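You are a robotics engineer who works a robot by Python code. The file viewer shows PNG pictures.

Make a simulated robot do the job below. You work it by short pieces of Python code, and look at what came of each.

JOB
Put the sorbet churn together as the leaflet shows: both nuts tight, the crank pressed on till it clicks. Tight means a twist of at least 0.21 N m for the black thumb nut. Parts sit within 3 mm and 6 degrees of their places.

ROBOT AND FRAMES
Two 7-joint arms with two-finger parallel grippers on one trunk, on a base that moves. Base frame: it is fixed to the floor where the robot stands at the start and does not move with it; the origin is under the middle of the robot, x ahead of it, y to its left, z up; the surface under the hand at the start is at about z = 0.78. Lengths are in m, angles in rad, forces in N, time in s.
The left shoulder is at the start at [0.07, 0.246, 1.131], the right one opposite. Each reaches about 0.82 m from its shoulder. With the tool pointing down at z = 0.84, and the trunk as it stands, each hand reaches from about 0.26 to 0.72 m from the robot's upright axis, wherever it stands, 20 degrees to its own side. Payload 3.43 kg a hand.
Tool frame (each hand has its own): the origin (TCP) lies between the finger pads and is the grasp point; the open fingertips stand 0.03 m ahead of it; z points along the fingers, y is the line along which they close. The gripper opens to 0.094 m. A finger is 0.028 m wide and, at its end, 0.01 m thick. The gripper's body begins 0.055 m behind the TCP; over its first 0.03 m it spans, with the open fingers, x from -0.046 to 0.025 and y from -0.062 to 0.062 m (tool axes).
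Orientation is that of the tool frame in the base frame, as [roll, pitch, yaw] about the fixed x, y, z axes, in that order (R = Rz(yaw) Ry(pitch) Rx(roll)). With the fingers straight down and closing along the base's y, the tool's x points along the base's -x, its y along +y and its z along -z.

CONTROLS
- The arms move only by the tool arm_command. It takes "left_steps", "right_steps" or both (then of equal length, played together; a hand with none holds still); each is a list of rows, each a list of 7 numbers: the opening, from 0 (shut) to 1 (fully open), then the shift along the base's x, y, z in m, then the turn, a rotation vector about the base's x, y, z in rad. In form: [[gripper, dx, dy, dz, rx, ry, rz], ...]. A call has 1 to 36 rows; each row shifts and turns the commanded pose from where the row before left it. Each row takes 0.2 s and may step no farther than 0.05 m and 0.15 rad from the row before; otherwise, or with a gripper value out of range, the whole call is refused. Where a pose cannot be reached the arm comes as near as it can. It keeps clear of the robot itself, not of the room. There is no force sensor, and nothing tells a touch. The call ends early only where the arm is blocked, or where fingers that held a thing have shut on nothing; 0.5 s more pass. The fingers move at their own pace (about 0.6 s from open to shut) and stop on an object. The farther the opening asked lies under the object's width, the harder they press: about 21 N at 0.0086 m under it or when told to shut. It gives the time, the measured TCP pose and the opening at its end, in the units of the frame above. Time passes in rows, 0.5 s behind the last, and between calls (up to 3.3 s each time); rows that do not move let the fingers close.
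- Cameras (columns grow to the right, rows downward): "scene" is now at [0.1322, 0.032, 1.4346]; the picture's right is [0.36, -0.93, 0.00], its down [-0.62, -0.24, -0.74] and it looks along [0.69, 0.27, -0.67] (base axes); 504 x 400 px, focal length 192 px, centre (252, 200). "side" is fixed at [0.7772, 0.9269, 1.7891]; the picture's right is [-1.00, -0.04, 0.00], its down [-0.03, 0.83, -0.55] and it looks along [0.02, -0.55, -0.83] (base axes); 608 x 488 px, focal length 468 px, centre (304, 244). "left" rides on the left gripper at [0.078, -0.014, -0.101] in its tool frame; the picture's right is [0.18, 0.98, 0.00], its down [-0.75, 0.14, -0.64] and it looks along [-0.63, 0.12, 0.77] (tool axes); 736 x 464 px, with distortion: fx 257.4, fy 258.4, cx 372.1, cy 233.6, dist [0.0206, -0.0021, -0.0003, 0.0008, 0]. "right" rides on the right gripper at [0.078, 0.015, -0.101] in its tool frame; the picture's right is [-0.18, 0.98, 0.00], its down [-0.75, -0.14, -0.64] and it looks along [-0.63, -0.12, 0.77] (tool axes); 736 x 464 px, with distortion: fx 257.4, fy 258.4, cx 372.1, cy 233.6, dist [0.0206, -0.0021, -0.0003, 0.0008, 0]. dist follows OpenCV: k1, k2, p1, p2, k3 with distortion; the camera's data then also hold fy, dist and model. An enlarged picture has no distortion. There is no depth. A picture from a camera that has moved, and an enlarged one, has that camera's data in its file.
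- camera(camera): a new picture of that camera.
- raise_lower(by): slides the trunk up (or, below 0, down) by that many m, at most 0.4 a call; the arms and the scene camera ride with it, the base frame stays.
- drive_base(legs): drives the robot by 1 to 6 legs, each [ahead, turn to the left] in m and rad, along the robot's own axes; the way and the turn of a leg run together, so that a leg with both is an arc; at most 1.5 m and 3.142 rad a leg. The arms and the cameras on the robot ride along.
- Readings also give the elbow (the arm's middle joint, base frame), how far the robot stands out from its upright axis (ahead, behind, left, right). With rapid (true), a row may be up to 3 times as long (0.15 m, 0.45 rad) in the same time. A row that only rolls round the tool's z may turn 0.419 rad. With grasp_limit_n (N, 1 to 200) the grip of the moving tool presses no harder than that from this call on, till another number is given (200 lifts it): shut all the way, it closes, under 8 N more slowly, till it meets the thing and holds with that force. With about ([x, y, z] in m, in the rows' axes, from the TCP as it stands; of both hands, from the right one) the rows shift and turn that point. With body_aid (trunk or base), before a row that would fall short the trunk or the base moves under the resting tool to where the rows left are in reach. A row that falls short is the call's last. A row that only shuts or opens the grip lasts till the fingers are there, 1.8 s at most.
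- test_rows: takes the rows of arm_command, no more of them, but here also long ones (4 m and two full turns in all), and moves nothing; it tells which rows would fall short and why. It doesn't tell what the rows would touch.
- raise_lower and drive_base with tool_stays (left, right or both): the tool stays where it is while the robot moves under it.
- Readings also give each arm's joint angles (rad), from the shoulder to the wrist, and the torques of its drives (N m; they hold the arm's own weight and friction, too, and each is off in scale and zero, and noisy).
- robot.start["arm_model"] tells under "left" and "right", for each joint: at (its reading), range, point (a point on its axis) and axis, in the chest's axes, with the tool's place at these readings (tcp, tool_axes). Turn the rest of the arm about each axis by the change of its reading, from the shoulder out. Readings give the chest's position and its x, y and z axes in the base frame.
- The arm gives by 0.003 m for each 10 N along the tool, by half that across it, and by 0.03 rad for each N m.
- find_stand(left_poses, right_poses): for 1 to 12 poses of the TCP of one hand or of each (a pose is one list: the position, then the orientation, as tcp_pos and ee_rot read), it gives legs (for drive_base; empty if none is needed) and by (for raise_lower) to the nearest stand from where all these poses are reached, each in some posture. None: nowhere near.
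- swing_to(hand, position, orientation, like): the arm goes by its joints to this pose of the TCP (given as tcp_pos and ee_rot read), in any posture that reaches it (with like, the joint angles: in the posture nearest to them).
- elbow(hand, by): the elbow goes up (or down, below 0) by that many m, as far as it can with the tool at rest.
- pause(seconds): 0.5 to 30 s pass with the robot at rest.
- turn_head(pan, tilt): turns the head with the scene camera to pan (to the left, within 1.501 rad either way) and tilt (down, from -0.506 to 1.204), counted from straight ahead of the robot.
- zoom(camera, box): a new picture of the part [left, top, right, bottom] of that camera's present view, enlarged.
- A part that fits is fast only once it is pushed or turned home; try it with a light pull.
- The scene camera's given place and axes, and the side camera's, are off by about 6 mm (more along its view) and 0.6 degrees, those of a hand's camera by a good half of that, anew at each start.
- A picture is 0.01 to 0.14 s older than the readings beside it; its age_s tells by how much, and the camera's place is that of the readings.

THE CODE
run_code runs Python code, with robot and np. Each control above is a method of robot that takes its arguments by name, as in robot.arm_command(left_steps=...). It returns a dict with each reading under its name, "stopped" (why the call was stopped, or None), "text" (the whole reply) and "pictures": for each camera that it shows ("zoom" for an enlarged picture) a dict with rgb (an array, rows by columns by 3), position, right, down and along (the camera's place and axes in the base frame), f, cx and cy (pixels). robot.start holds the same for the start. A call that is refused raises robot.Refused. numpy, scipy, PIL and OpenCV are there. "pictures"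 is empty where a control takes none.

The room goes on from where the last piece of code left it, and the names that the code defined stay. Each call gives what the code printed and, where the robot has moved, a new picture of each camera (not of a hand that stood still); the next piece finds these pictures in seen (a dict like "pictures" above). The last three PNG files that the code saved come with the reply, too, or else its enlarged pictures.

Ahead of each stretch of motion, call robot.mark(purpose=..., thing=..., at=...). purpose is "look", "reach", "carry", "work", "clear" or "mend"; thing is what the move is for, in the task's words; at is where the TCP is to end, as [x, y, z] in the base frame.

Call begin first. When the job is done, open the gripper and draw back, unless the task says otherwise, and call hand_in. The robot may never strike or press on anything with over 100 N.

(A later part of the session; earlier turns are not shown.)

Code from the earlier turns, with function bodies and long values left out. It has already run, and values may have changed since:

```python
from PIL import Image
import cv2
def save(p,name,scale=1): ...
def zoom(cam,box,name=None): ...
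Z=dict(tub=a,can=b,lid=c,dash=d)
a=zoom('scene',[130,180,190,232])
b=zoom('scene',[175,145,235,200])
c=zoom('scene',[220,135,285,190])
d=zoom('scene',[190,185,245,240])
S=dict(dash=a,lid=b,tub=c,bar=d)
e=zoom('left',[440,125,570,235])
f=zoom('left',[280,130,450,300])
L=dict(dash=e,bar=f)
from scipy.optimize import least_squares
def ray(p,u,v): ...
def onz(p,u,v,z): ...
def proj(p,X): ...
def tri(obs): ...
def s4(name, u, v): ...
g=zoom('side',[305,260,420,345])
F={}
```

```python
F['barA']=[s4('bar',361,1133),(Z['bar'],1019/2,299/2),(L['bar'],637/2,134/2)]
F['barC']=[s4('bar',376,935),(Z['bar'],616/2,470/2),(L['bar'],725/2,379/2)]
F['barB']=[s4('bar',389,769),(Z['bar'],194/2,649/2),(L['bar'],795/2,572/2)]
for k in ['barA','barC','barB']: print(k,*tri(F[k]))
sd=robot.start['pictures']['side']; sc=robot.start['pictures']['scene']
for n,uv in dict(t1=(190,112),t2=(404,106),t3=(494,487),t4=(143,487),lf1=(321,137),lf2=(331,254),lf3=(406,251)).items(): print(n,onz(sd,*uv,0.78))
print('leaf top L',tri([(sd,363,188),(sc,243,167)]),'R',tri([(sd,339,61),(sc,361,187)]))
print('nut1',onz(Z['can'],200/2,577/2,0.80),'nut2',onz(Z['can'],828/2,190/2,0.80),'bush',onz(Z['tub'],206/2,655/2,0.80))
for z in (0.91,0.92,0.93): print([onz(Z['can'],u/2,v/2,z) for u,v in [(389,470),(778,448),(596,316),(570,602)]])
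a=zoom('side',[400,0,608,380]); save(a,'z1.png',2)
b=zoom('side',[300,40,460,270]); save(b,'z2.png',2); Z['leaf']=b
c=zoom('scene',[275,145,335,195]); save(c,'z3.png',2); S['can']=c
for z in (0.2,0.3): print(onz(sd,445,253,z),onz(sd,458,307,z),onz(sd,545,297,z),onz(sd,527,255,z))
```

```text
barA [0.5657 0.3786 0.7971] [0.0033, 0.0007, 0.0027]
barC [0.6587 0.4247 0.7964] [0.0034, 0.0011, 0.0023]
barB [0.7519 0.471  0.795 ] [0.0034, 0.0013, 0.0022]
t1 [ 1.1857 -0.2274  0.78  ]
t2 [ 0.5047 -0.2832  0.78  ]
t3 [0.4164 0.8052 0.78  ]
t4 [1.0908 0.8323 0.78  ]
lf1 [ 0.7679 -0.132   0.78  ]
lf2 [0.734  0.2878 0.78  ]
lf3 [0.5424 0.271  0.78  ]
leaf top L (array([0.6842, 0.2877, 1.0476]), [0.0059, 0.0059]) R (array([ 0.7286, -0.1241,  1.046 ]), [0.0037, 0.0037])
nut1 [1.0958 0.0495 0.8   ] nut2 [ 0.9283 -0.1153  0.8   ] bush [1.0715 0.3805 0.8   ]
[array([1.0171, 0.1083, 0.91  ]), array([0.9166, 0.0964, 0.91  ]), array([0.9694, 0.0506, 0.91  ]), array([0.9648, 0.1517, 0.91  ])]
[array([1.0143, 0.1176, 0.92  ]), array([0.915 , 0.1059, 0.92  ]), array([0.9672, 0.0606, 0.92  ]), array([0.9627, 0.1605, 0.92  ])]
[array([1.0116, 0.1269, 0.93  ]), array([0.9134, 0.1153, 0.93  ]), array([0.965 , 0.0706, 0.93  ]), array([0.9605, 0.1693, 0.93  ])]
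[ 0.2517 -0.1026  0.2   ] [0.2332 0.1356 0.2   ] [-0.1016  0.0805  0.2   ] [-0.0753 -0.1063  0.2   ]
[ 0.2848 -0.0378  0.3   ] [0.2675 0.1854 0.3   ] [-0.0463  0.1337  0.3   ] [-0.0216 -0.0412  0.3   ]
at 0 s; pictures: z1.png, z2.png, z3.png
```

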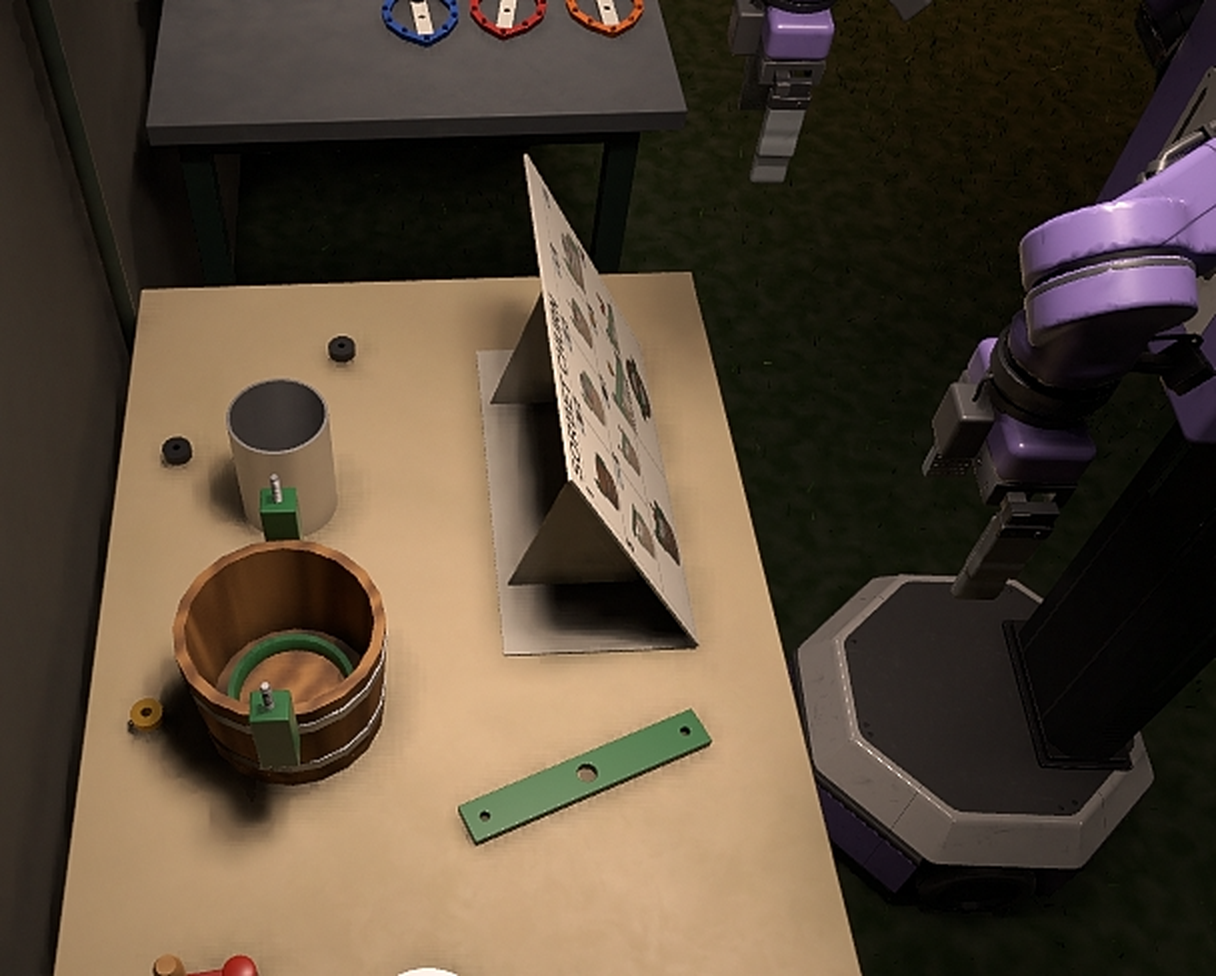

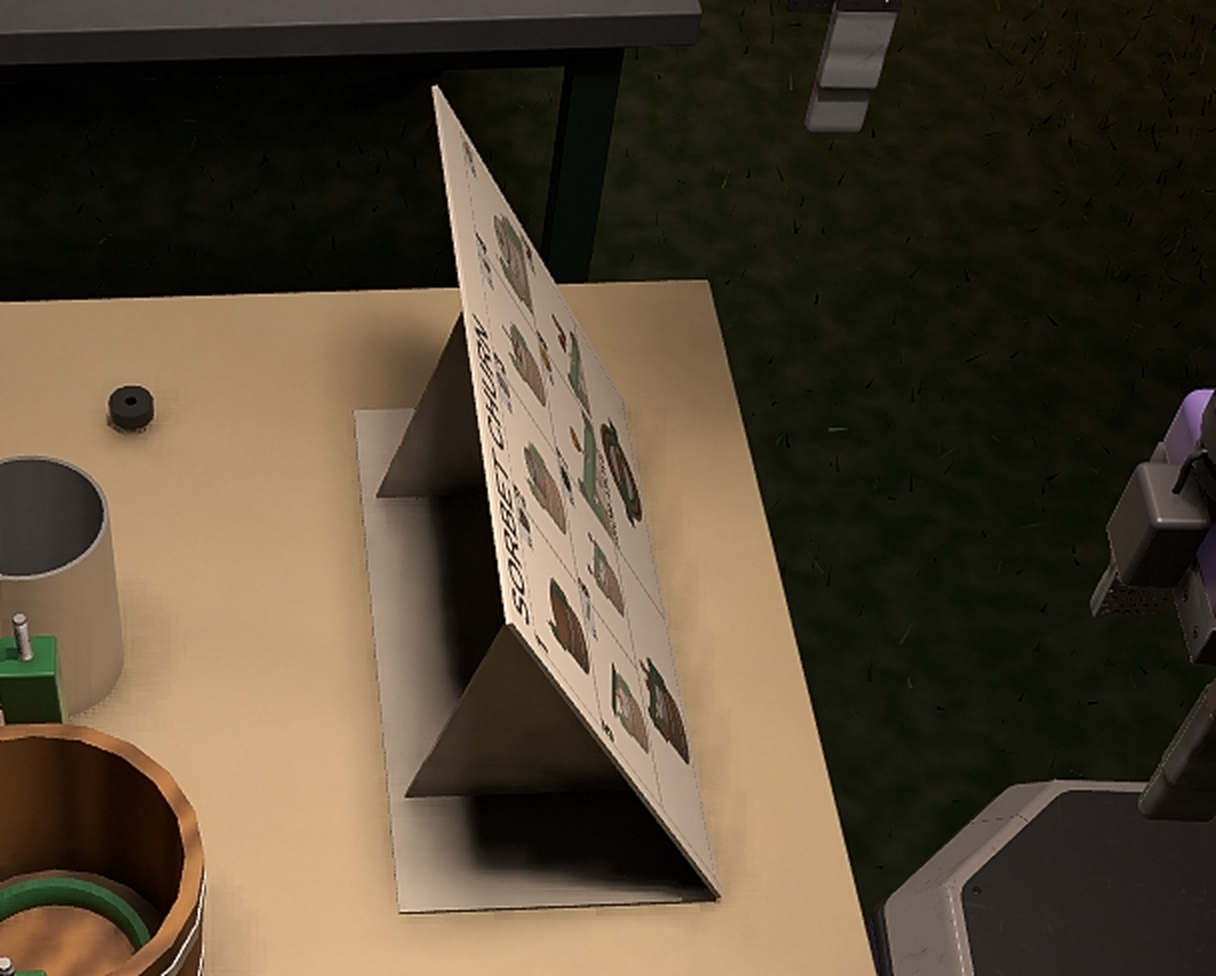

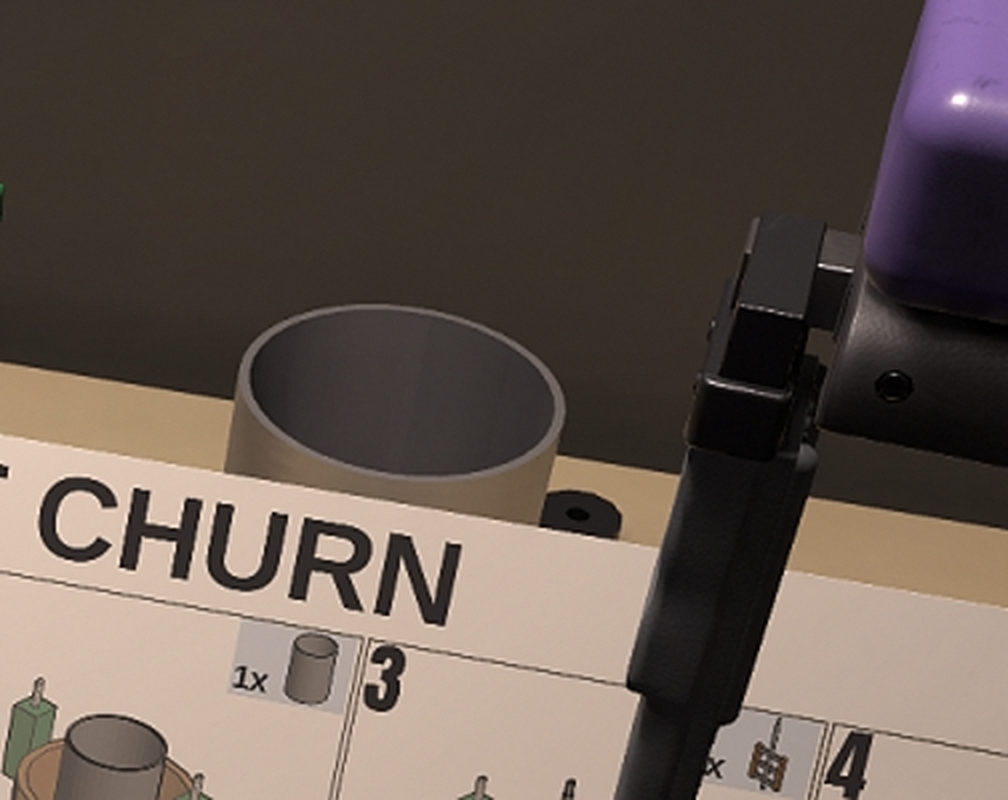

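```python
def gam(p,g=0.55):
    a=p['rgb'] if isinstance(p,dict) else p
    return (255*(a/255.)**g).astype(np.uint8)
a=zoom('side',[470,50,608,250]); save(gam(a),'z1.png',2); Z['rob']=a
save(gam(sc),'z2.png',3)
save(gam(sd),'z3.png',2.5)
D=[np.pi,0,np.pi]
def fs(**k):
    try:
        r=robot.find_stand(**k); print(r['text'])
    except Exception as e: print('ERR',e)
fs(right_poses=[[1.096,0.05,0.81]+D])
fs(right_poses=[[1.096,0.05,0.81]+D,[0.928,-0.115,0.81]+D,[0.93,0.46,1.02]+D])
fs(left_poses=[[1.07,0.38,0.81]+D])
fs(right_poses=[[0.96,0.07,0.92]+D,[0.93,0.3,1.15]+D],left_poses=[[0.93,0.36,1.02]+D,[0.8,0.66,0.82]+D])
```

```text
legs: [[0.0, 0.197], [0.3824, 0.0], [0.0, 0.85]]
by: 0.0
legs: [[0.0, 0.38], [0.4039, 0.0], [0.0, 0.667]]
by: 0.0
legs: [[0.0, 0.321], [0.4743, 0.0], [0.0, -0.583]]
by: 0.0
legs: [[0.0, 0.588], [0.5408, 0.0], [0.0, -0.588]]
by: 0.1
at 0 s; pictures: scene, side, z1.png, z2.png, z3.png
```

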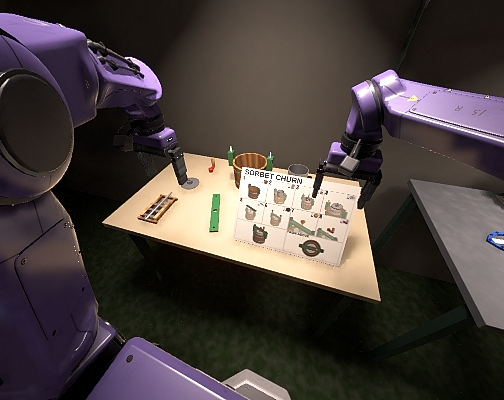

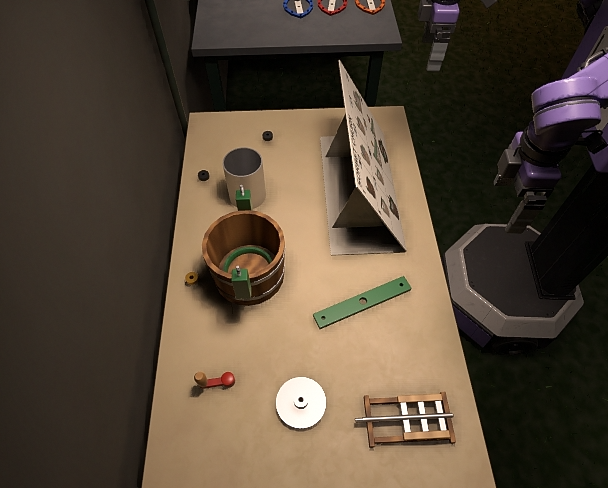

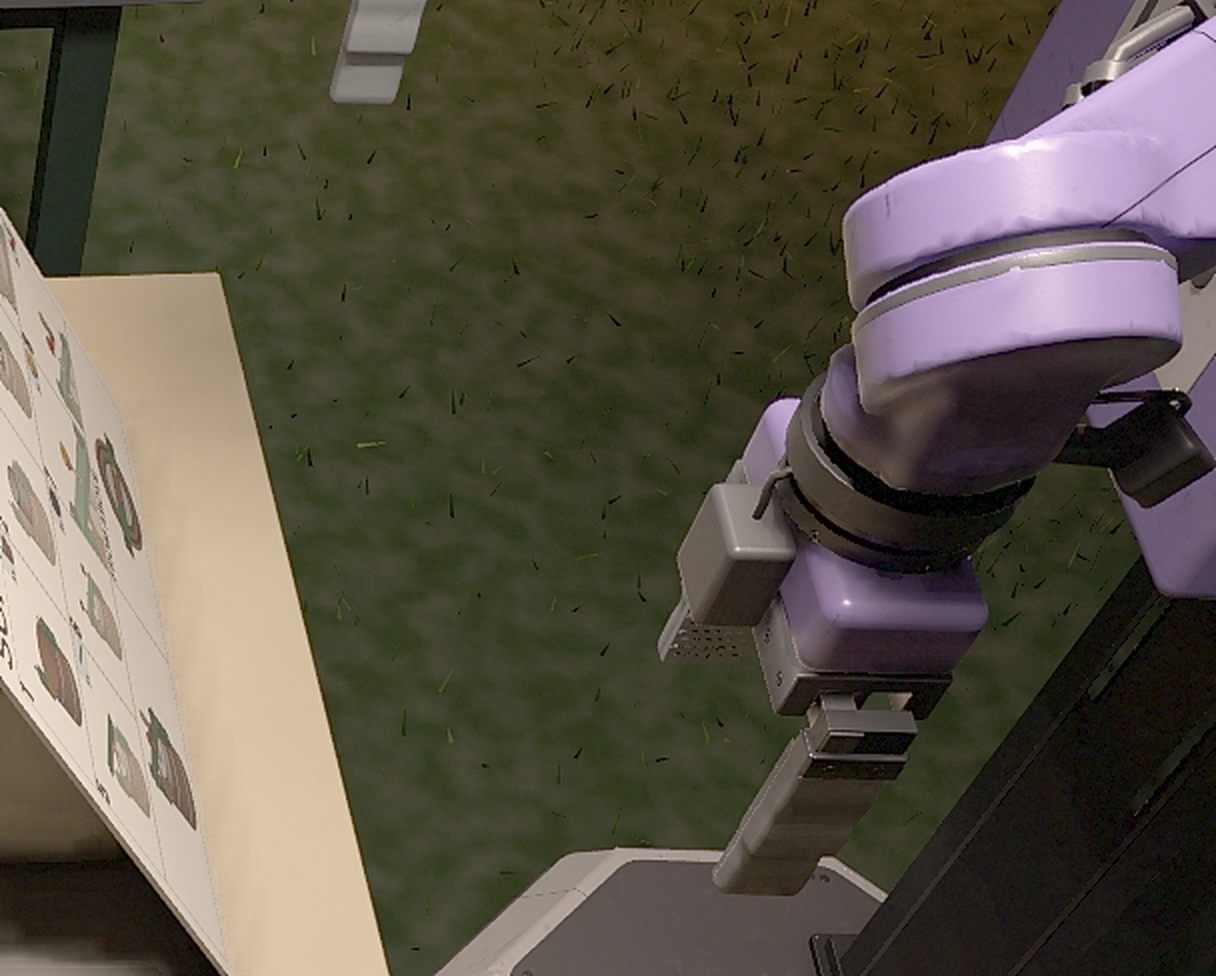

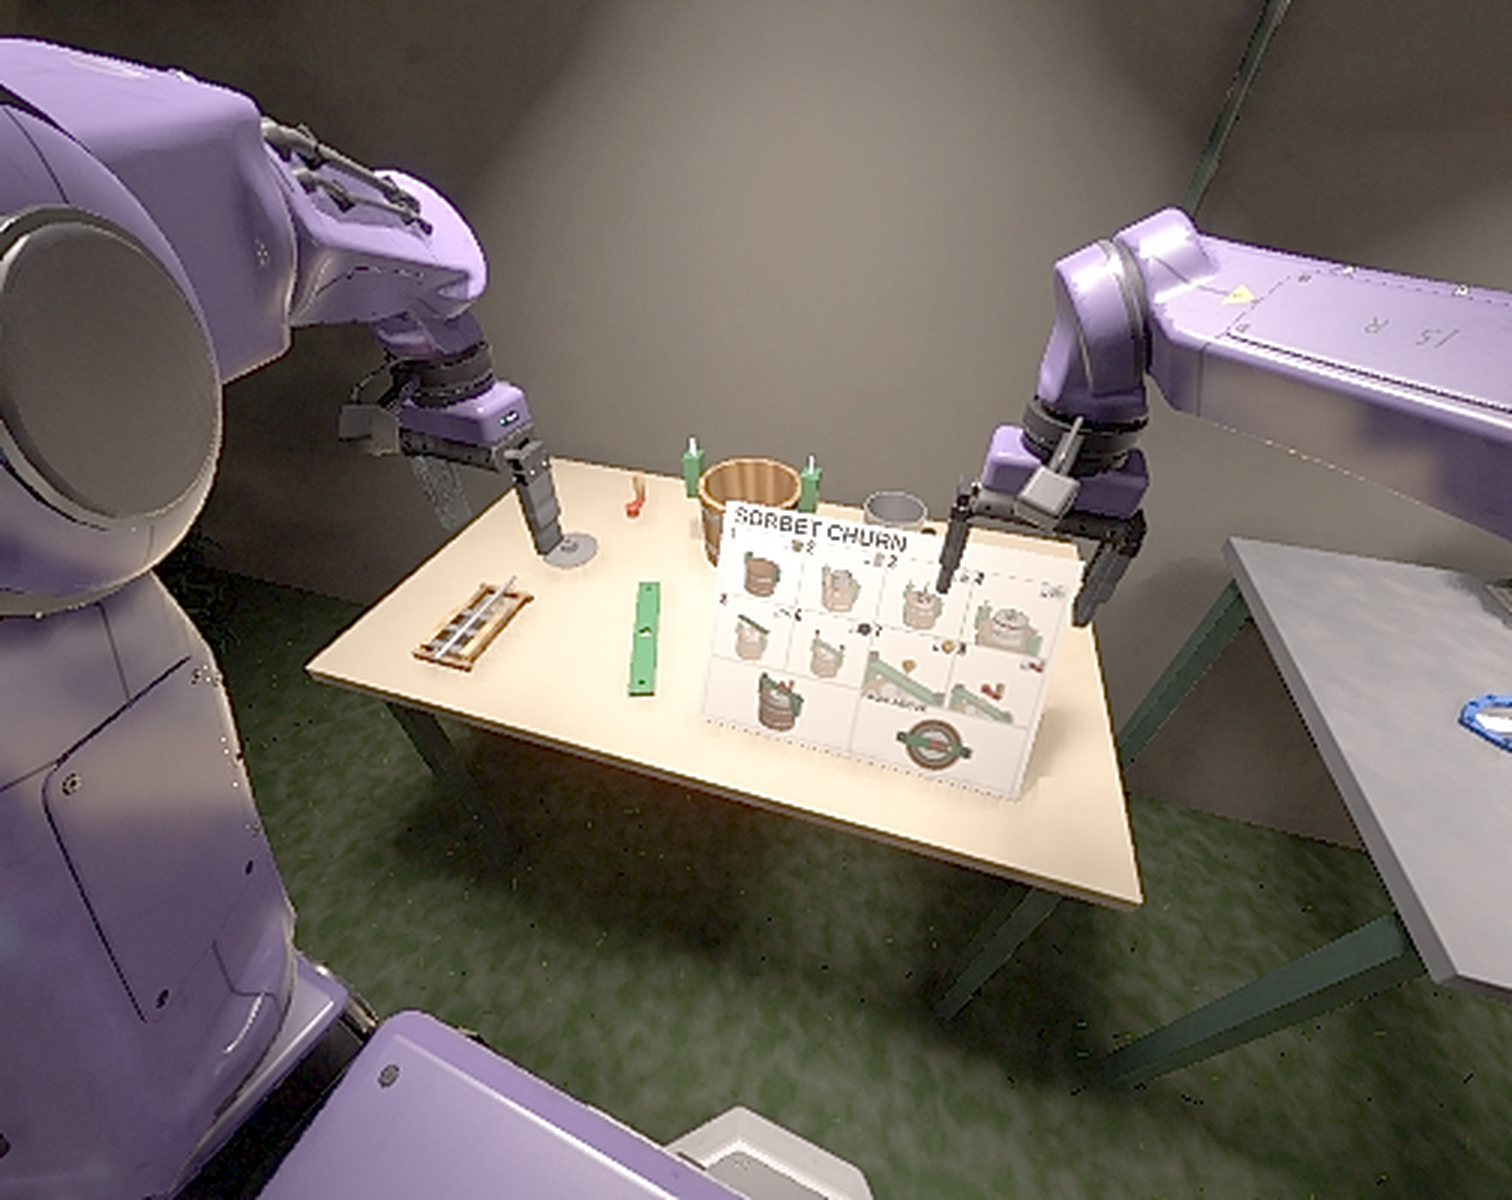

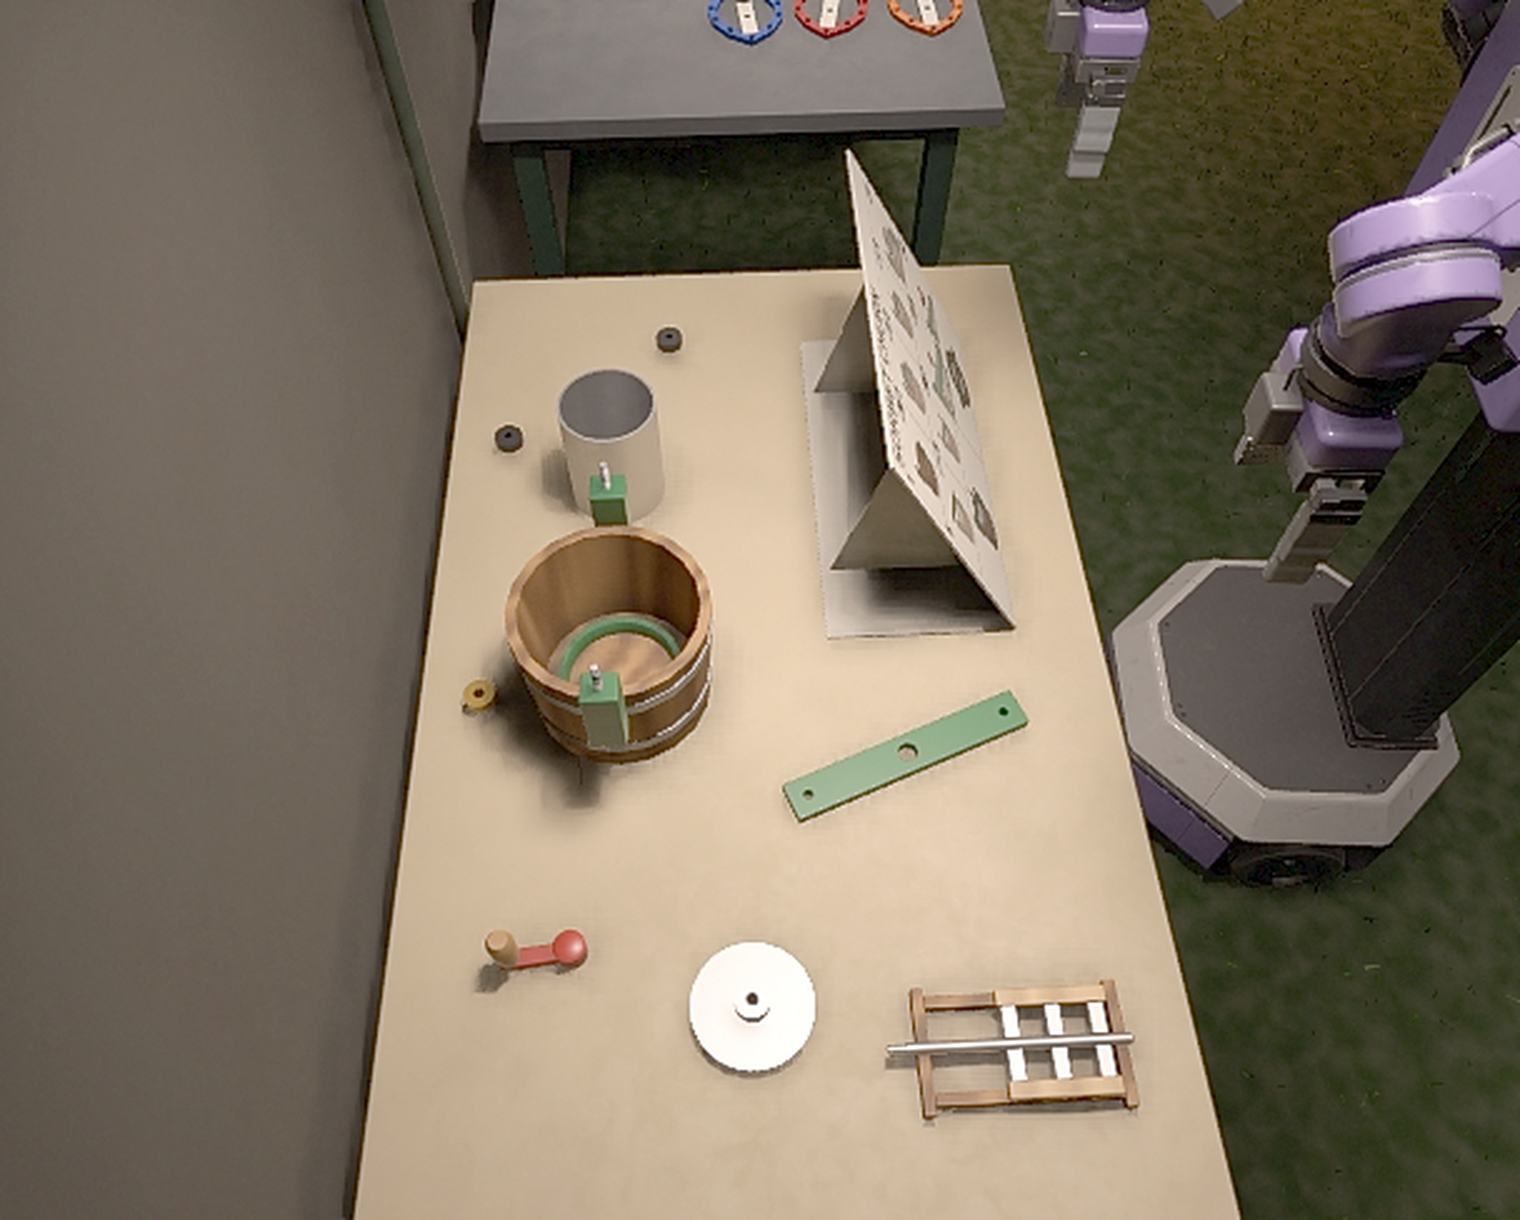

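```python
a=zoom('side',[490,215,608,320]); save(gam(a),'z1.png',2); Z['col']=a
print('wall/floor',onz(sc,1150/3,795/3,0),onz(sc,1360/3,850/3,0),onz(sc,160/3,568/3,0),onz(sc,355/3,612/3,0),onz(sd,570/2.5,160/2.5,0),onz(sd,563/2.5,270/2.5,0))
print('table',onz(sc,306/3,666/3,.785),onz(sc,1142/3,901/3,.785),onz(sc,1078/3,545/3,.785))
print('legs',onz(sc,945/3,1015/3,0),onz(sc,500/3,850/3,0))
o,d=ray(Z['rob'],1165/2,595/2)
for y in (0.08,0.1,0.12,0.15): print('trunk low corner',o+d*(y-o[1])/d[1])
AM=robot.start['arm_model']
def fk(hand,q,pts=False):
    m=AM[hand]; R=np.eye(3); t=np.zeros(3); P=[]
    for i in range(7):
        p=np.array(m['point'][i]); a=np.array(m['axis'][i]); a=a/np.linalg.norm(a)
        P.append(R@p+t)
        th=q[i]-m['at'][i]; K=np.array([[0,-a[2],a[1]],[a[2],0,-a[0]],[-a[1],a[0],0]])
        Ri=np.eye(3)+np.sin(th)*K+(1-np.cos(th))*K@K
        t=R@(p-Ri@p)+t; R=R@Ri
    T=R@np.array(m['tcp'])+t; RT=R@np.array(m['tool_axes']).T
    return (T,RT,np.array(P)) if pts else (T,RT)
for h in AM:
    P=np.array(AM[h]['point']); print(np.linalg.norm(P[3]-P[1]),np.linalg.norm(P[5]-P[3]))
    q=np.array(AM[h]['at']); 
    for e in (0.035,0.2,0.4,0.6,1,2.5):
        q[3]=e; _,_,P=fk(h,q,True); print(e,round(np.linalg.norm(P[5]-P[1]),3),end='; ')
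    print()
```

```text
wall/floor [ 1.2685 -0.6703  0.    ] [ 1.2924 -1.1454  0.    ] [0.9353 2.8841 0.    ] [1.0263 1.9468 0.    ] [ 1.344  -1.5607 -0.    ] [ 1.308  -1.1609  0.    ]
table [0.4226 0.8676 0.785 ] [ 0.5065 -0.2644  0.785 ] [ 1.1694 -0.2165  0.785 ]
legs [ 0.5629 -0.22    0.    ] [0.5084 0.8688 0.    ]
trunk low corner [0.0572 0.08   0.8886]
trunk low corner [0.0742 0.1    0.9099]
trunk low corner [0.0913 0.12   0.9311]
trunk low corner [0.1168 0.15   0.963 ]
0.2911141013417248 0.33579919594900765
0.035 0.625; 0.2 0.627; 0.4 0.623; 0.6 0.614; 1 0.577; 2.5 0.257; 
0.2910634638699952 0.33576409873600244
0.035 0.625; 0.2 0.627; 0.4 0.623; 0.6 0.614; 1 0.576; 2.5 0.257;
at 0 s; pictures: z1.png
```

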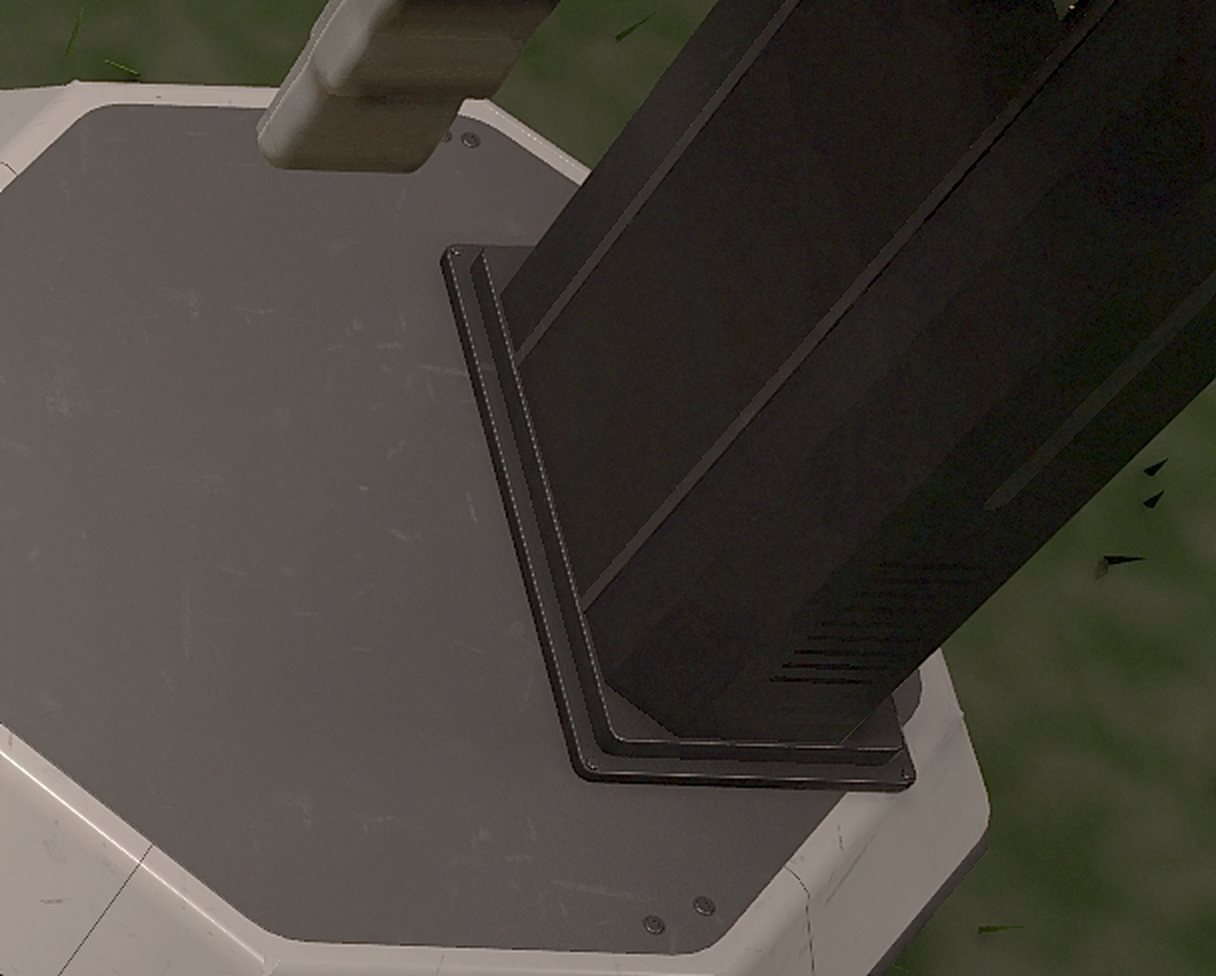

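```python
for z in (0.2,0.22,0.24,0.26): print(z,onz(Z['col'],483/2,250/2,z),onz(Z['col'],618/2,738/2,z),onz(Z['col'],501/2,295/2,z),onz(Z['col'],607/2,682/2,z),onz(Z['col'],900/2,746/2,z))
def circ_fit(obs,x0,fixz=None,fixr=None):
    # obs: list of (pic,[(u,v)..]) ; horizontal circle
    def res(x):
        z=x[2] if fixz is None else fixz; r=x[3] if fixr is None else fixr
        return np.array([np.linalg.norm(onz(p,u,v,z)[:2]-x[:2])-r for p,pts in obs for u,v in pts])
    s=least_squares(res,x0); x=s.x.copy()
    if fixz is not None: x[2]=fixz
    if fixr is not None: x[3]=fixr
    return x,float(np.sqrt(np.mean(s.fun**2)))
h2=lambda L_,s=2:[(u/s,v/s) for u,v in L_]
print(circ_fit([(Z['can'],h2([(389,470),(778,448),(596,316),(570,602)])),(S['can'],h2([(238,378),(566,410),(378,304),(425,480)]))],[.96,.11,.92,.05]))
print('nut1',tri([(Z['can'],100,577/2),(S['can'],577/2,514/2)]))
print('tub rim',circ_fit([(Z['tub'],h2([(284,412),(908,392),(550,156),(697,158),(355,258),(782,610),(333,568),(493,663)])),(S['tub'],[s4('tub',u,v)[1:] for u,v in [(978,950),(1180,848),(1045,883),(1300,868),(1030,1025)]])],[.93,.35,.9,.09]))
for z in (0.795,0.80,0.805): print('ring bottom',circ_fit([(Z['tub'],h2([(481,615),(510,540),(570,492),(640,476),(720,494),(775,545)]))],[.93,.35,.8,.05],fixz=z))
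for z in (0.81,0.815,0.82): print('ring top in',circ_fit([(Z['tub'],h2([(461,600),(495,520),(560,463),(640,444),(730,466),(793,535)]))],[.93,.35,.8,.05],fixz=z))
```

```text
0.2 [-0.0981 -0.1704  0.2   ] [-0.0993  0.0695  0.2   ] [-0.1006 -0.1469  0.2   ] [-0.101   0.0436  0.2   ] [-0.2134  0.0686  0.2   ]
0.22 [-0.087  -0.1566  0.22  ] [-0.0882  0.0803  0.22  ] [-0.0896 -0.1333  0.22  ] [-0.0899  0.0547  0.22  ] [-0.2009  0.0794  0.22  ]
0.24 [-0.076  -0.1427  0.24  ] [-0.0772  0.0911  0.24  ] [-0.0785 -0.1198  0.24  ] [-0.0789  0.0658  0.24  ] [-0.1884  0.0902  0.24  ]
0.26 [-0.065  -0.1289  0.26  ] [-0.0662  0.1019  0.26  ] [-0.0675 -0.1063  0.26  ] [-0.0678  0.077   0.26  ] [-0.176  0.101  0.26 ]
(array([0.9645, 0.1079, 0.9154, 0.0499]), 0.001508791676311833)
nut1 (array([1.0946, 0.0512, 0.7989]), [0.0023, 0.0023])
tub rim (array([0.9363, 0.3542, 0.9198, 0.0919]), 0.0017760159259466294)
ring bottom (array([0.936 , 0.3539, 0.795 , 0.0502]), 0.00015245643551345126)
ring bottom (array([0.9352, 0.3568, 0.8   , 0.0499]), 0.00015168962916536091)
ring bottom (array([0.9344, 0.3597, 0.805 , 0.0497]), 0.00015092282313074998)
ring top in (array([0.935 , 0.3557, 0.81  , 0.0547]), 0.0006418408714839609)
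ring top in (array([0.9342, 0.3587, 0.815 , 0.0544]), 0.0006385631628529501)
ring top in (array([0.9334, 0.3616, 0.82  , 0.0541]), 0.0006352854543755075)
at 0 s; pictures: none, as the robot has not moved
```

```python
import pickle
CAMSZ={'scene':(504,400),'side':(608,488),'left':(736,464),'right':(736,464)}
def cam(c):
    r=robot.camera(camera=c); p=r['pictures'][c]; p['cam']=c; return p
SHOT=[0]
def zat(c,X,k=6,full=None):
    full=full or cam(c); u,v=proj(full,X)[0]; W,H=CAMSZ[c]; w,h=W/k,H/k
    l=min(max(u-w/2,0),W-w); t=min(max(v-h/2,0),H-h)
    p=zoom(c,[int(round(l)),int(round(t)),int(round(l+w)),int(round(t+h))]); p['cam']=c; p['shot']=SHOT[0]; return p
P0={}
spots=dict(studL=[.928,.458,.97],studR=[.9435,.251,.97],lid=[.797,.661,.81],crank=[.975,.625,.81],dash=[.587,.686,.805],dashT=[.65,.69,.805],dashB=[.52,.68,.805],barA=[.59,.39,.796],barB=[.73,.46,.796],nut1=[1.095,.051,.8],nut2=[.928,-.115,.8],bush=[1.07,.38,.8],can=[.9645,.108,.9],tub=[.936,.354,.88],leafL=[.684,.288,1.047],leafR=[.729,-.124,1.046])
for c in ('side','scene'):
    f=cam(c)
    for n,X in spots.items(): P0[c,n]=zat(c,X,6,f)
for D_,c in ((S,'scene'),(Z,'side'),(L,'left')):
    for p in D_.values(): p['cam']=c; p['shot']=0
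for z in (1.18,1.2,1.22): print('chest',onz(sc,415/3,1015/3,z),onz(sc,750/3,1199/3,z))
def run_legs(legs,s=(0,0,0),n=20):
    x,y,h=s; out=[]
    for a,t in legs:
        for i in range(n):
            x+=a/n*np.cos(h+t/n/2); y+=a/n*np.sin(h+t/n/2); h+=t/n; out.append((x,y,h))
    return np.array(out)
def mk(v): return [[0.14,v[0]],[v[1],0.0],[0.22,0.08-v[0]]]
s=least_squares(lambda v:run_legs(mk(v))[-1,:2]-[0.47,0.31],[0.7,0.25]); LEGS=[[round(float(a),4),round(float(b),4)] for a,b in mk(s.x)]; print(LEGS)
tr=run_legs(LEGS); nrm=np.array([np.cos(.08),np.sin(.08)])
m=[min((np.array([.457,.3])-(np.array([x,y])+np.array([[np.cos(h),-np.sin(h)],[np.sin(h),np.cos(h)]])@np.array(c)))@nrm for c in [(-.053,-.115),(-.053,.115)]) for x,y,h in tr]
print(min(m))
def mosaic(ps,name,cols=2,scale=1.5,g=1.0):
    ims=[gam(p,g) for p in ps]; H=max(i.shape[0] for i in ims); W=max(i.shape[1] for i in ims)
    rows=(len(ims)+cols-1)//cols; M=np.zeros((rows*H,cols*W,3),np.uint8)
    for i,im in enumerate(ims): M[(i//cols)*H:(i//cols)*H+im.shape[0],(i%cols)*W:(i%cols)*W+im.shape[1]]=im
    save(M,name,scale)
mosaic([P0['side',k] for k in ('dashT','bush','nut1','crank')],'z1.png',g=0.7)
```

```text
chest [0.1381 0.1686 1.18  ] [0.1392 0.0367 1.18  ]
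chest [0.1376 0.1579 1.2   ] [0.1386 0.0363 1.2   ]
chest [0.1371 0.1472 1.22  ] [0.1381 0.036  1.22  ]
[[0.14, 0.8197], [0.222, 0.0], [0.22, -0.7397]]
0.03925246829962871
at 0 s; pictures: z1.png
```

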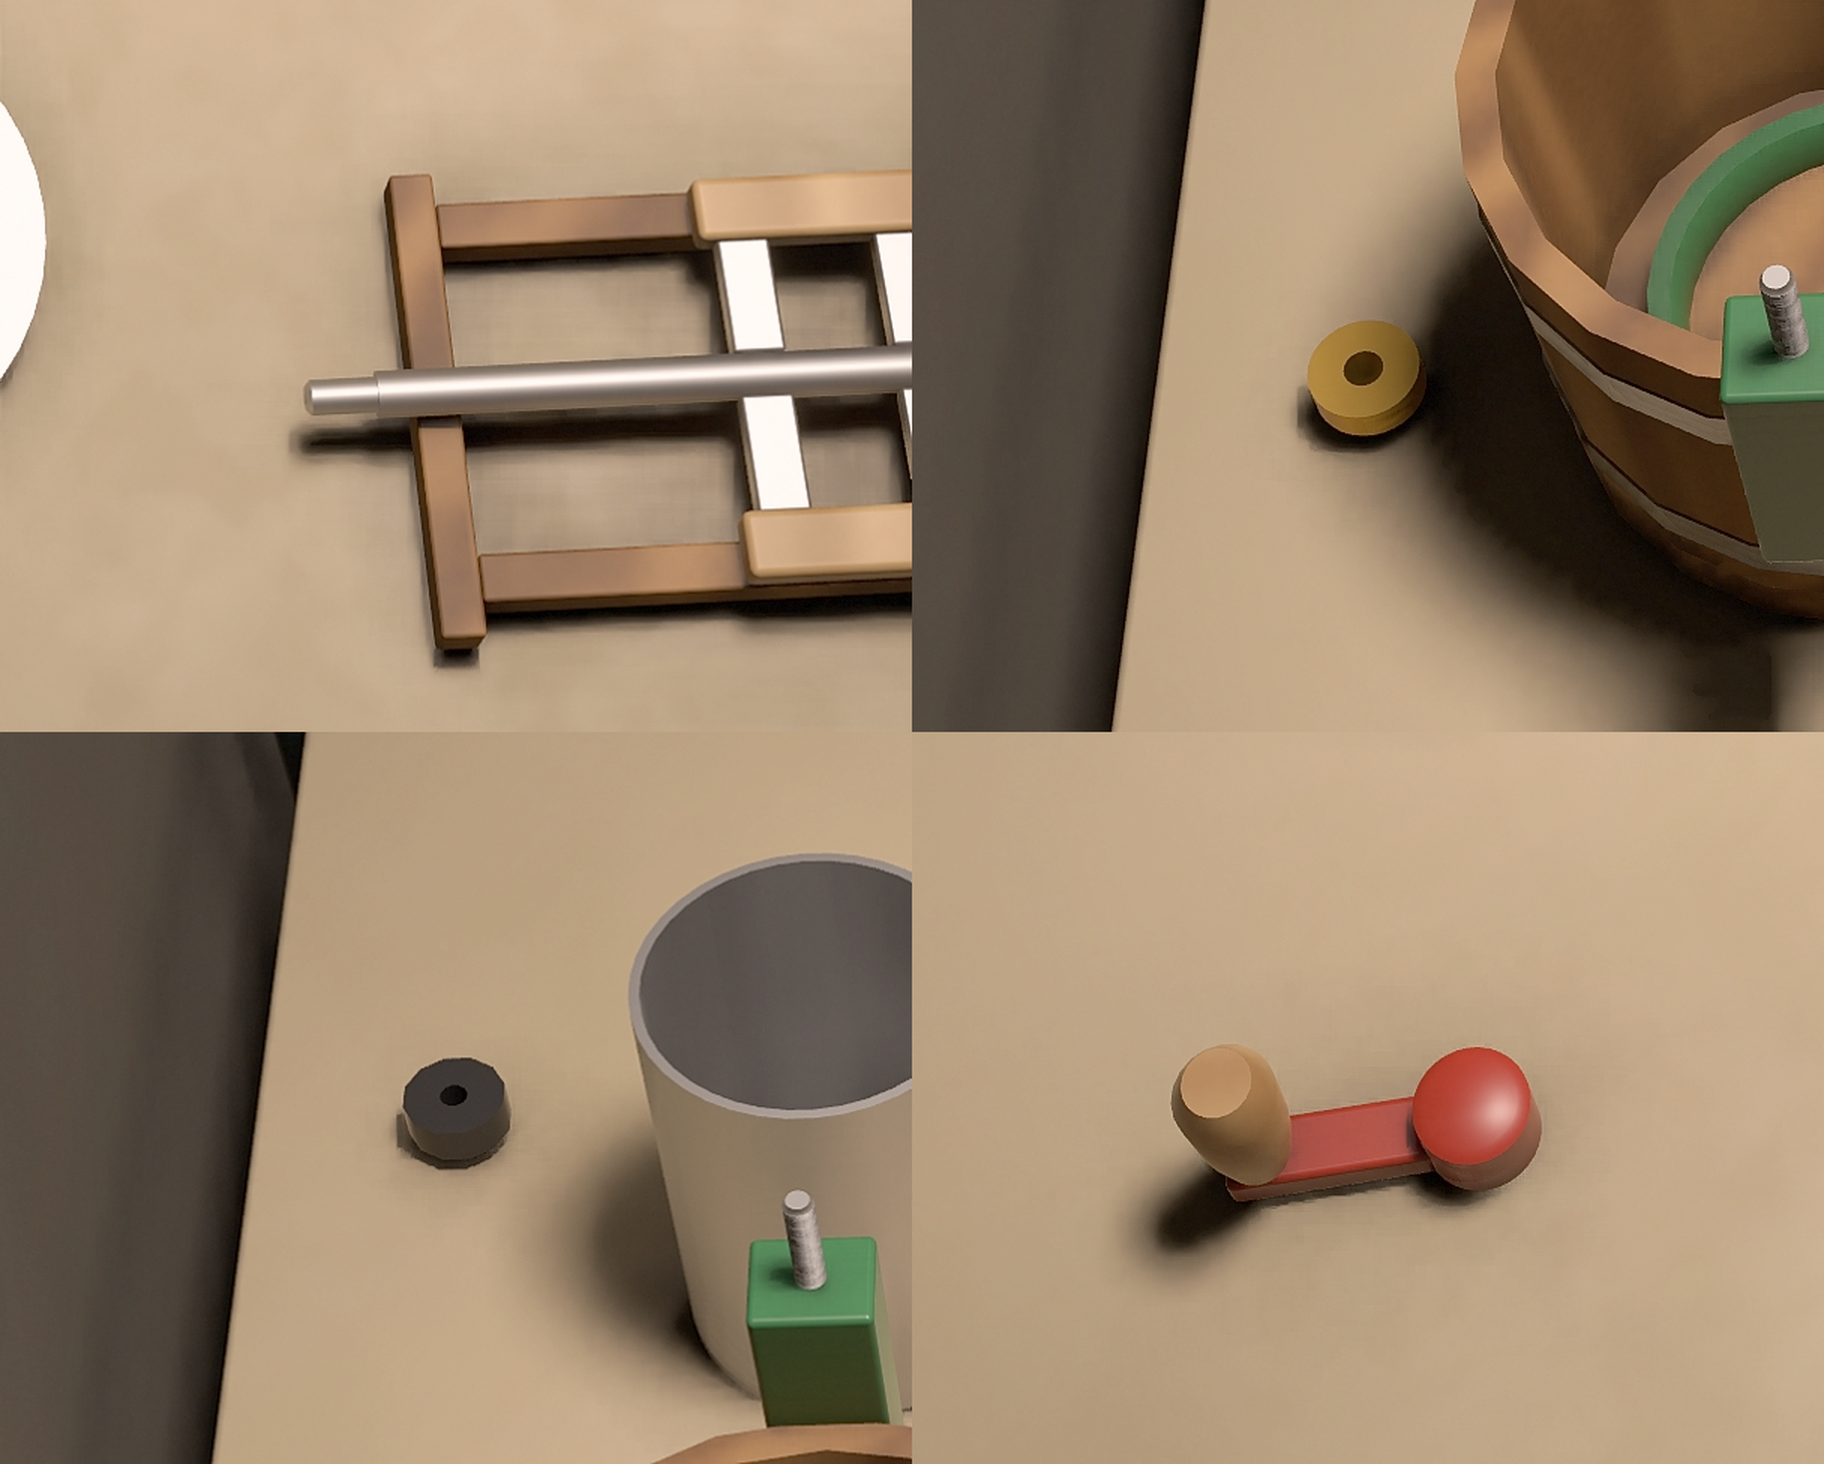

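```python
spots.update(hA=[.5657,.3786,.797],hB=[.7519,.471,.795],hC=[.6587,.4247,.796],dB=[.487,.678,.805],sL=[.928,.458,.98],sR=[.9435,.251,.98])
for c,ns in (('left',['hA','hB','hC','dB']),('right',['hA','hB','hC','sL','leafL'])):
    f=cam(c); P0[c,'full']=f
    for n in ns: P0[c,n]=zat(c,spots[n],6,f)
LOG=[]
def st(r,show=True):
    global LAST
    LAST=r; LOG.append({k:v for k,v in r.items() if k!='pictures'}); SHOT[0]+=1
    if show: print(r['text'])
    return r
robot.mark(purpose='reach',thing='can',at=[0.995,0.32,1.236])
r=st(robot.raise_lower(by=0.08),False)
r=st(robot.drive_base(legs=LEGS))
```

```text
clock: 8.2
left_tcp_pos: [0.8911, 0.7285, 1.2429]
left_ee_rot: [-3.141, -0.001, -3.087]
left_gripper_width: 0.094
left_joint angles: [2.92, -0.126, -0.559, 1.705, 0.693, -1.573, -0.126]
left_joint torques: [9.75, -3.17, -1.77, -6.44, 0.04, -0.16, -0.08]
left_elbow: [0.6202, 0.5341, 1.487]
right_tcp_pos: [1.0011, 0.2963, 1.2357]
right_ee_rot: [3.14, 0.0, -3.09]
right_gripper_width: 0.0943
right_joint angles: [2.414, 0.127, 0.946, 1.218, 1.913, 1.857, -2.937]
right_joint torques: [13.4, 2.54, 4.63, -5.97, 0.13, 0.09, 0.09]
right_elbow: [0.764, 0.0595, 1.4141]
trunk travel left (down, up): [-0.79, 0.05]
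robot x, y, heading: [0.4755, 0.3024, 0.057]
stands out: [0.577, 0.272, 0.466, 0.337]
chest position: [0.4756, 0.3018, 1.2105]
chest axes: [[0.9986, 0.0534, 0.0002], [-0.0534, 0.9986, -0.0004], [-0.0003, 0.0003, 1.0]]
head pan, tilt: [0.372, 0.733]
at 8 s; pictures: scene, right, left, side, 072_zoom.png, 073_zoom.png, 074_zoom.png
```

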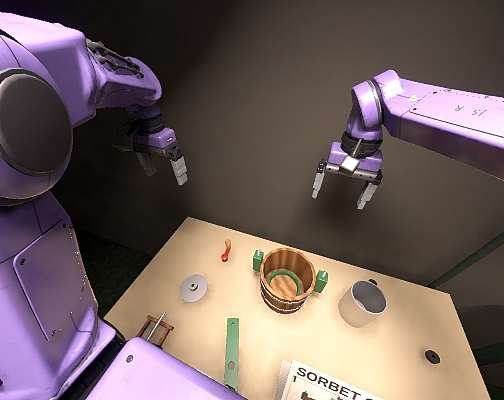

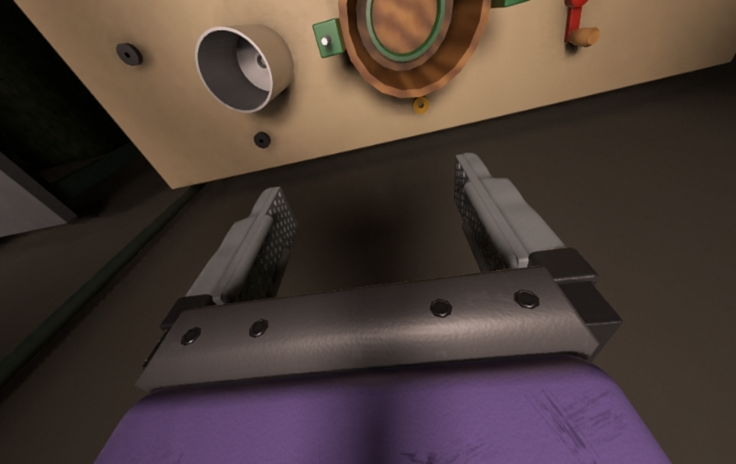

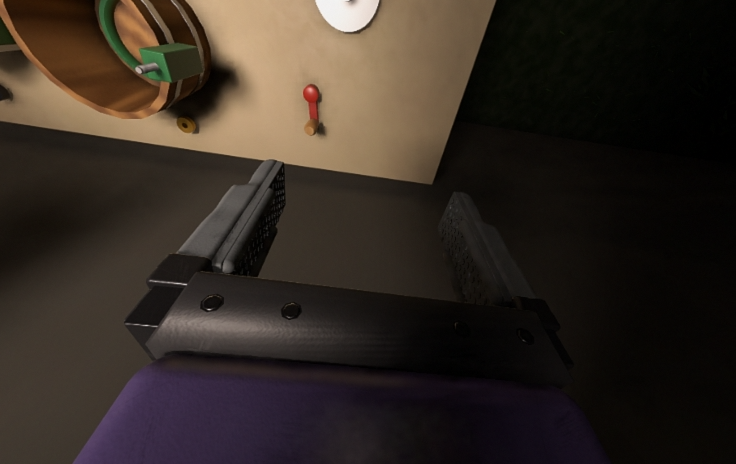

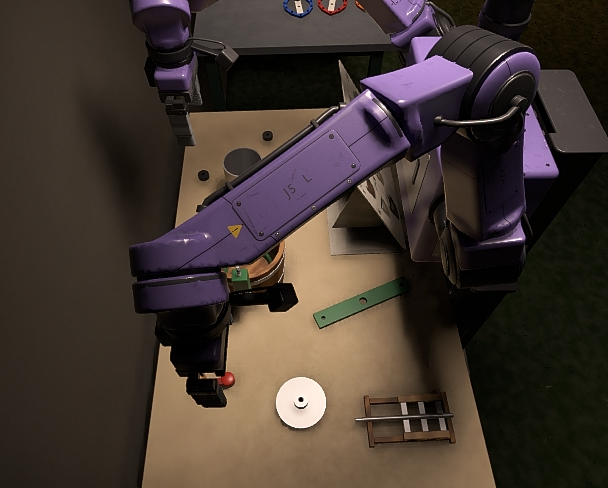

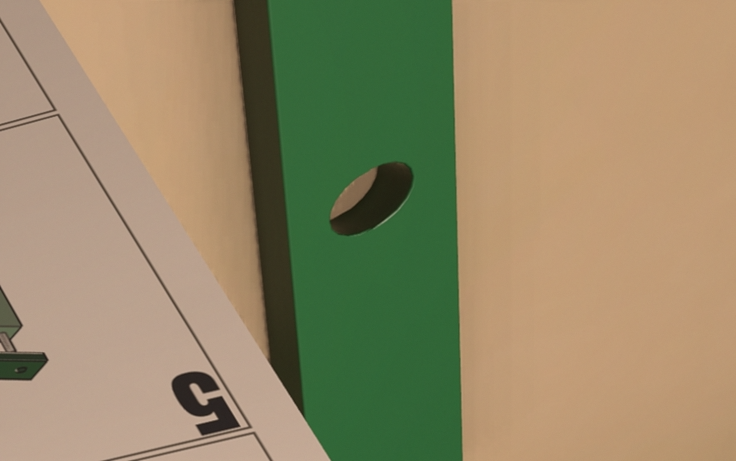

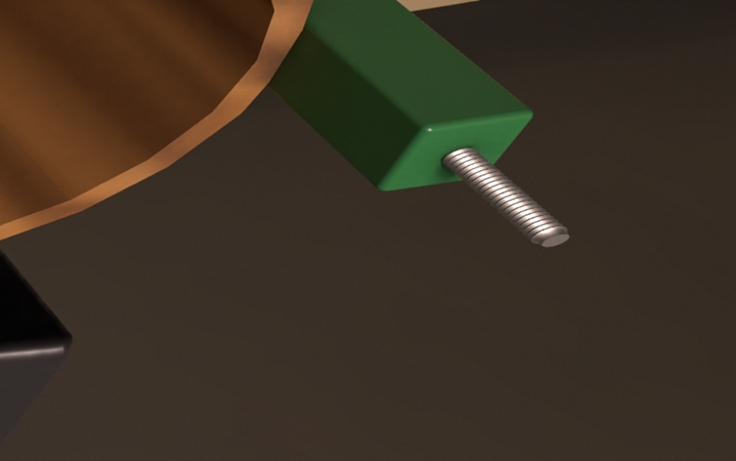

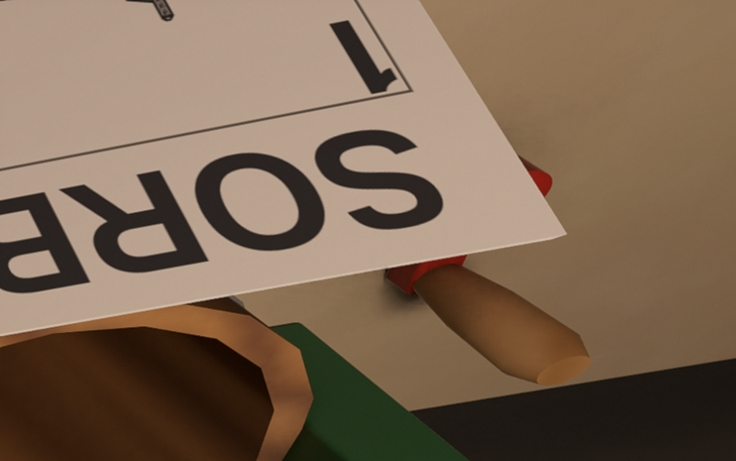

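```python
PT=dict(sL=[.9282,.458,.9918],sR=[.9435,.2507,.9916],n1=[1.0946,.0512,.799],n2=[.928,-.115,.8],bush=[1.0715,.3805,.8],lid=[.7969,.6614,.814],knob=[1.005,.631,.846],hA=[.5657,.3786,.797],hB=[.7519,.471,.795],hC=[.6587,.4247,.796])
PT={k:np.array(v) for k,v in PT.items()}
P1={}
for c,ns in (('scene',['sL','sR','n1','n2','lid','knob','hB','hC']),('right',['sR','n1','n2','bush','knob']),('left',['sL','bush','knob'])):
    f=cam(c); P1[c,'full']=f
    for n in ns: P1[c,n]=zat(c,PT[n],6,f)
P1['right','can']=zat('right',[.9645,.108,.88],3.5); P1['right','sock']=zat('right',[.9645,.108,.79],6); P1['right','ring']=zat('right',[.95,.354,.8],4)
P1['scene','can']=zat('scene',[.9645,.108,.88],6); P1['scene','tub']=zat('scene',[.936,.354,.86],6)
items=[(P0['side',a],b) for a,b in dict(studL='sL',studR='sR',nut1='n1',nut2='n2',bush='bush',lid='lid',crank='knob',barA='hA',barB='hB').items()]+[(Z['bar'],'hC')]
items+=[(P0['scene',a],b) for a,b in dict(studL='sL',studR='sR',nut1='n1',lid='lid',crank='knob',barA='hA',barB='hB').items()]+[(P0['scene','barA'],'hC')]
items+=[(P0['left',n],n) for n in ('hA','hB','hC')]+[(P0['right',n],n) for n in ('hA','hB','hC','sL')]+[(P0['right','leafL'],'knob')]
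items+=[(p,k[1]) for k,p in P1.items() if k[1] in PT]
from PIL import ImageDraw
def crops(lst,name,half=60,cell=240,cols=7,g=0.7,marks=None,cross=True):
    # lst of (pic,uv,label)
    rows=(len(lst)+cols-1)//cols; M=Image.new('RGB',(cols*cell,rows*cell)); s=cell/(2*half)
    for i,(p,uv,lab) in enumerate(lst):
        im=Image.fromarray(gam(p,g)).transform((cell,cell),Image.EXTENT,(uv[0]-half,uv[1]-half,uv[0]+half,uv[1]+half),Image.BICUBIC)
        d=ImageDraw.Draw(im); d.text((3,3),f'{i} {lab}',fill=(0,255,255)); d.rectangle((0,0,cell-1,cell-1),outline=(255,255,255))
        if cross: c=cell/2; d.line((c-5,c,c+5,c),fill=(255,0,0)); d.line((c,c-5,c,c+5),fill=(255,0,0))
        if marks and marks[i] is not None:
            for m in np.atleast_2d(marks[i]):
                x,y=(m[0]-uv[0]+half)*s,(m[1]-uv[1]+half)*s; d.rectangle((x-1,y-1,x,y),fill=(0,255,255))
        M.paste(im,((i%cols)*cell,(i//cols)*cell))
    M.save(name)
    def back(x,y):
        i=int(y//cell)*cols+int(x//cell); uv=lst[i][1]
        return i,np.array([uv[0]-half+(x%cell)/s,uv[1]-half+(y%cell)/s])
    return back
bk=crops([(p,proj(p,PT[n])[0],p['cam']+' '+n) for p,n in items],'z1.png',half=60,cell=220,cols=8,cross=False)
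mosaic([P1['right','can'],P1['right','sock'],P1['right','ring'],P1['scene','tub']],'z2.png',scale=1.2,g=0.7)
print(len(items))
```

```text
42
at 8 s; pictures: z1.png, z2.png
```

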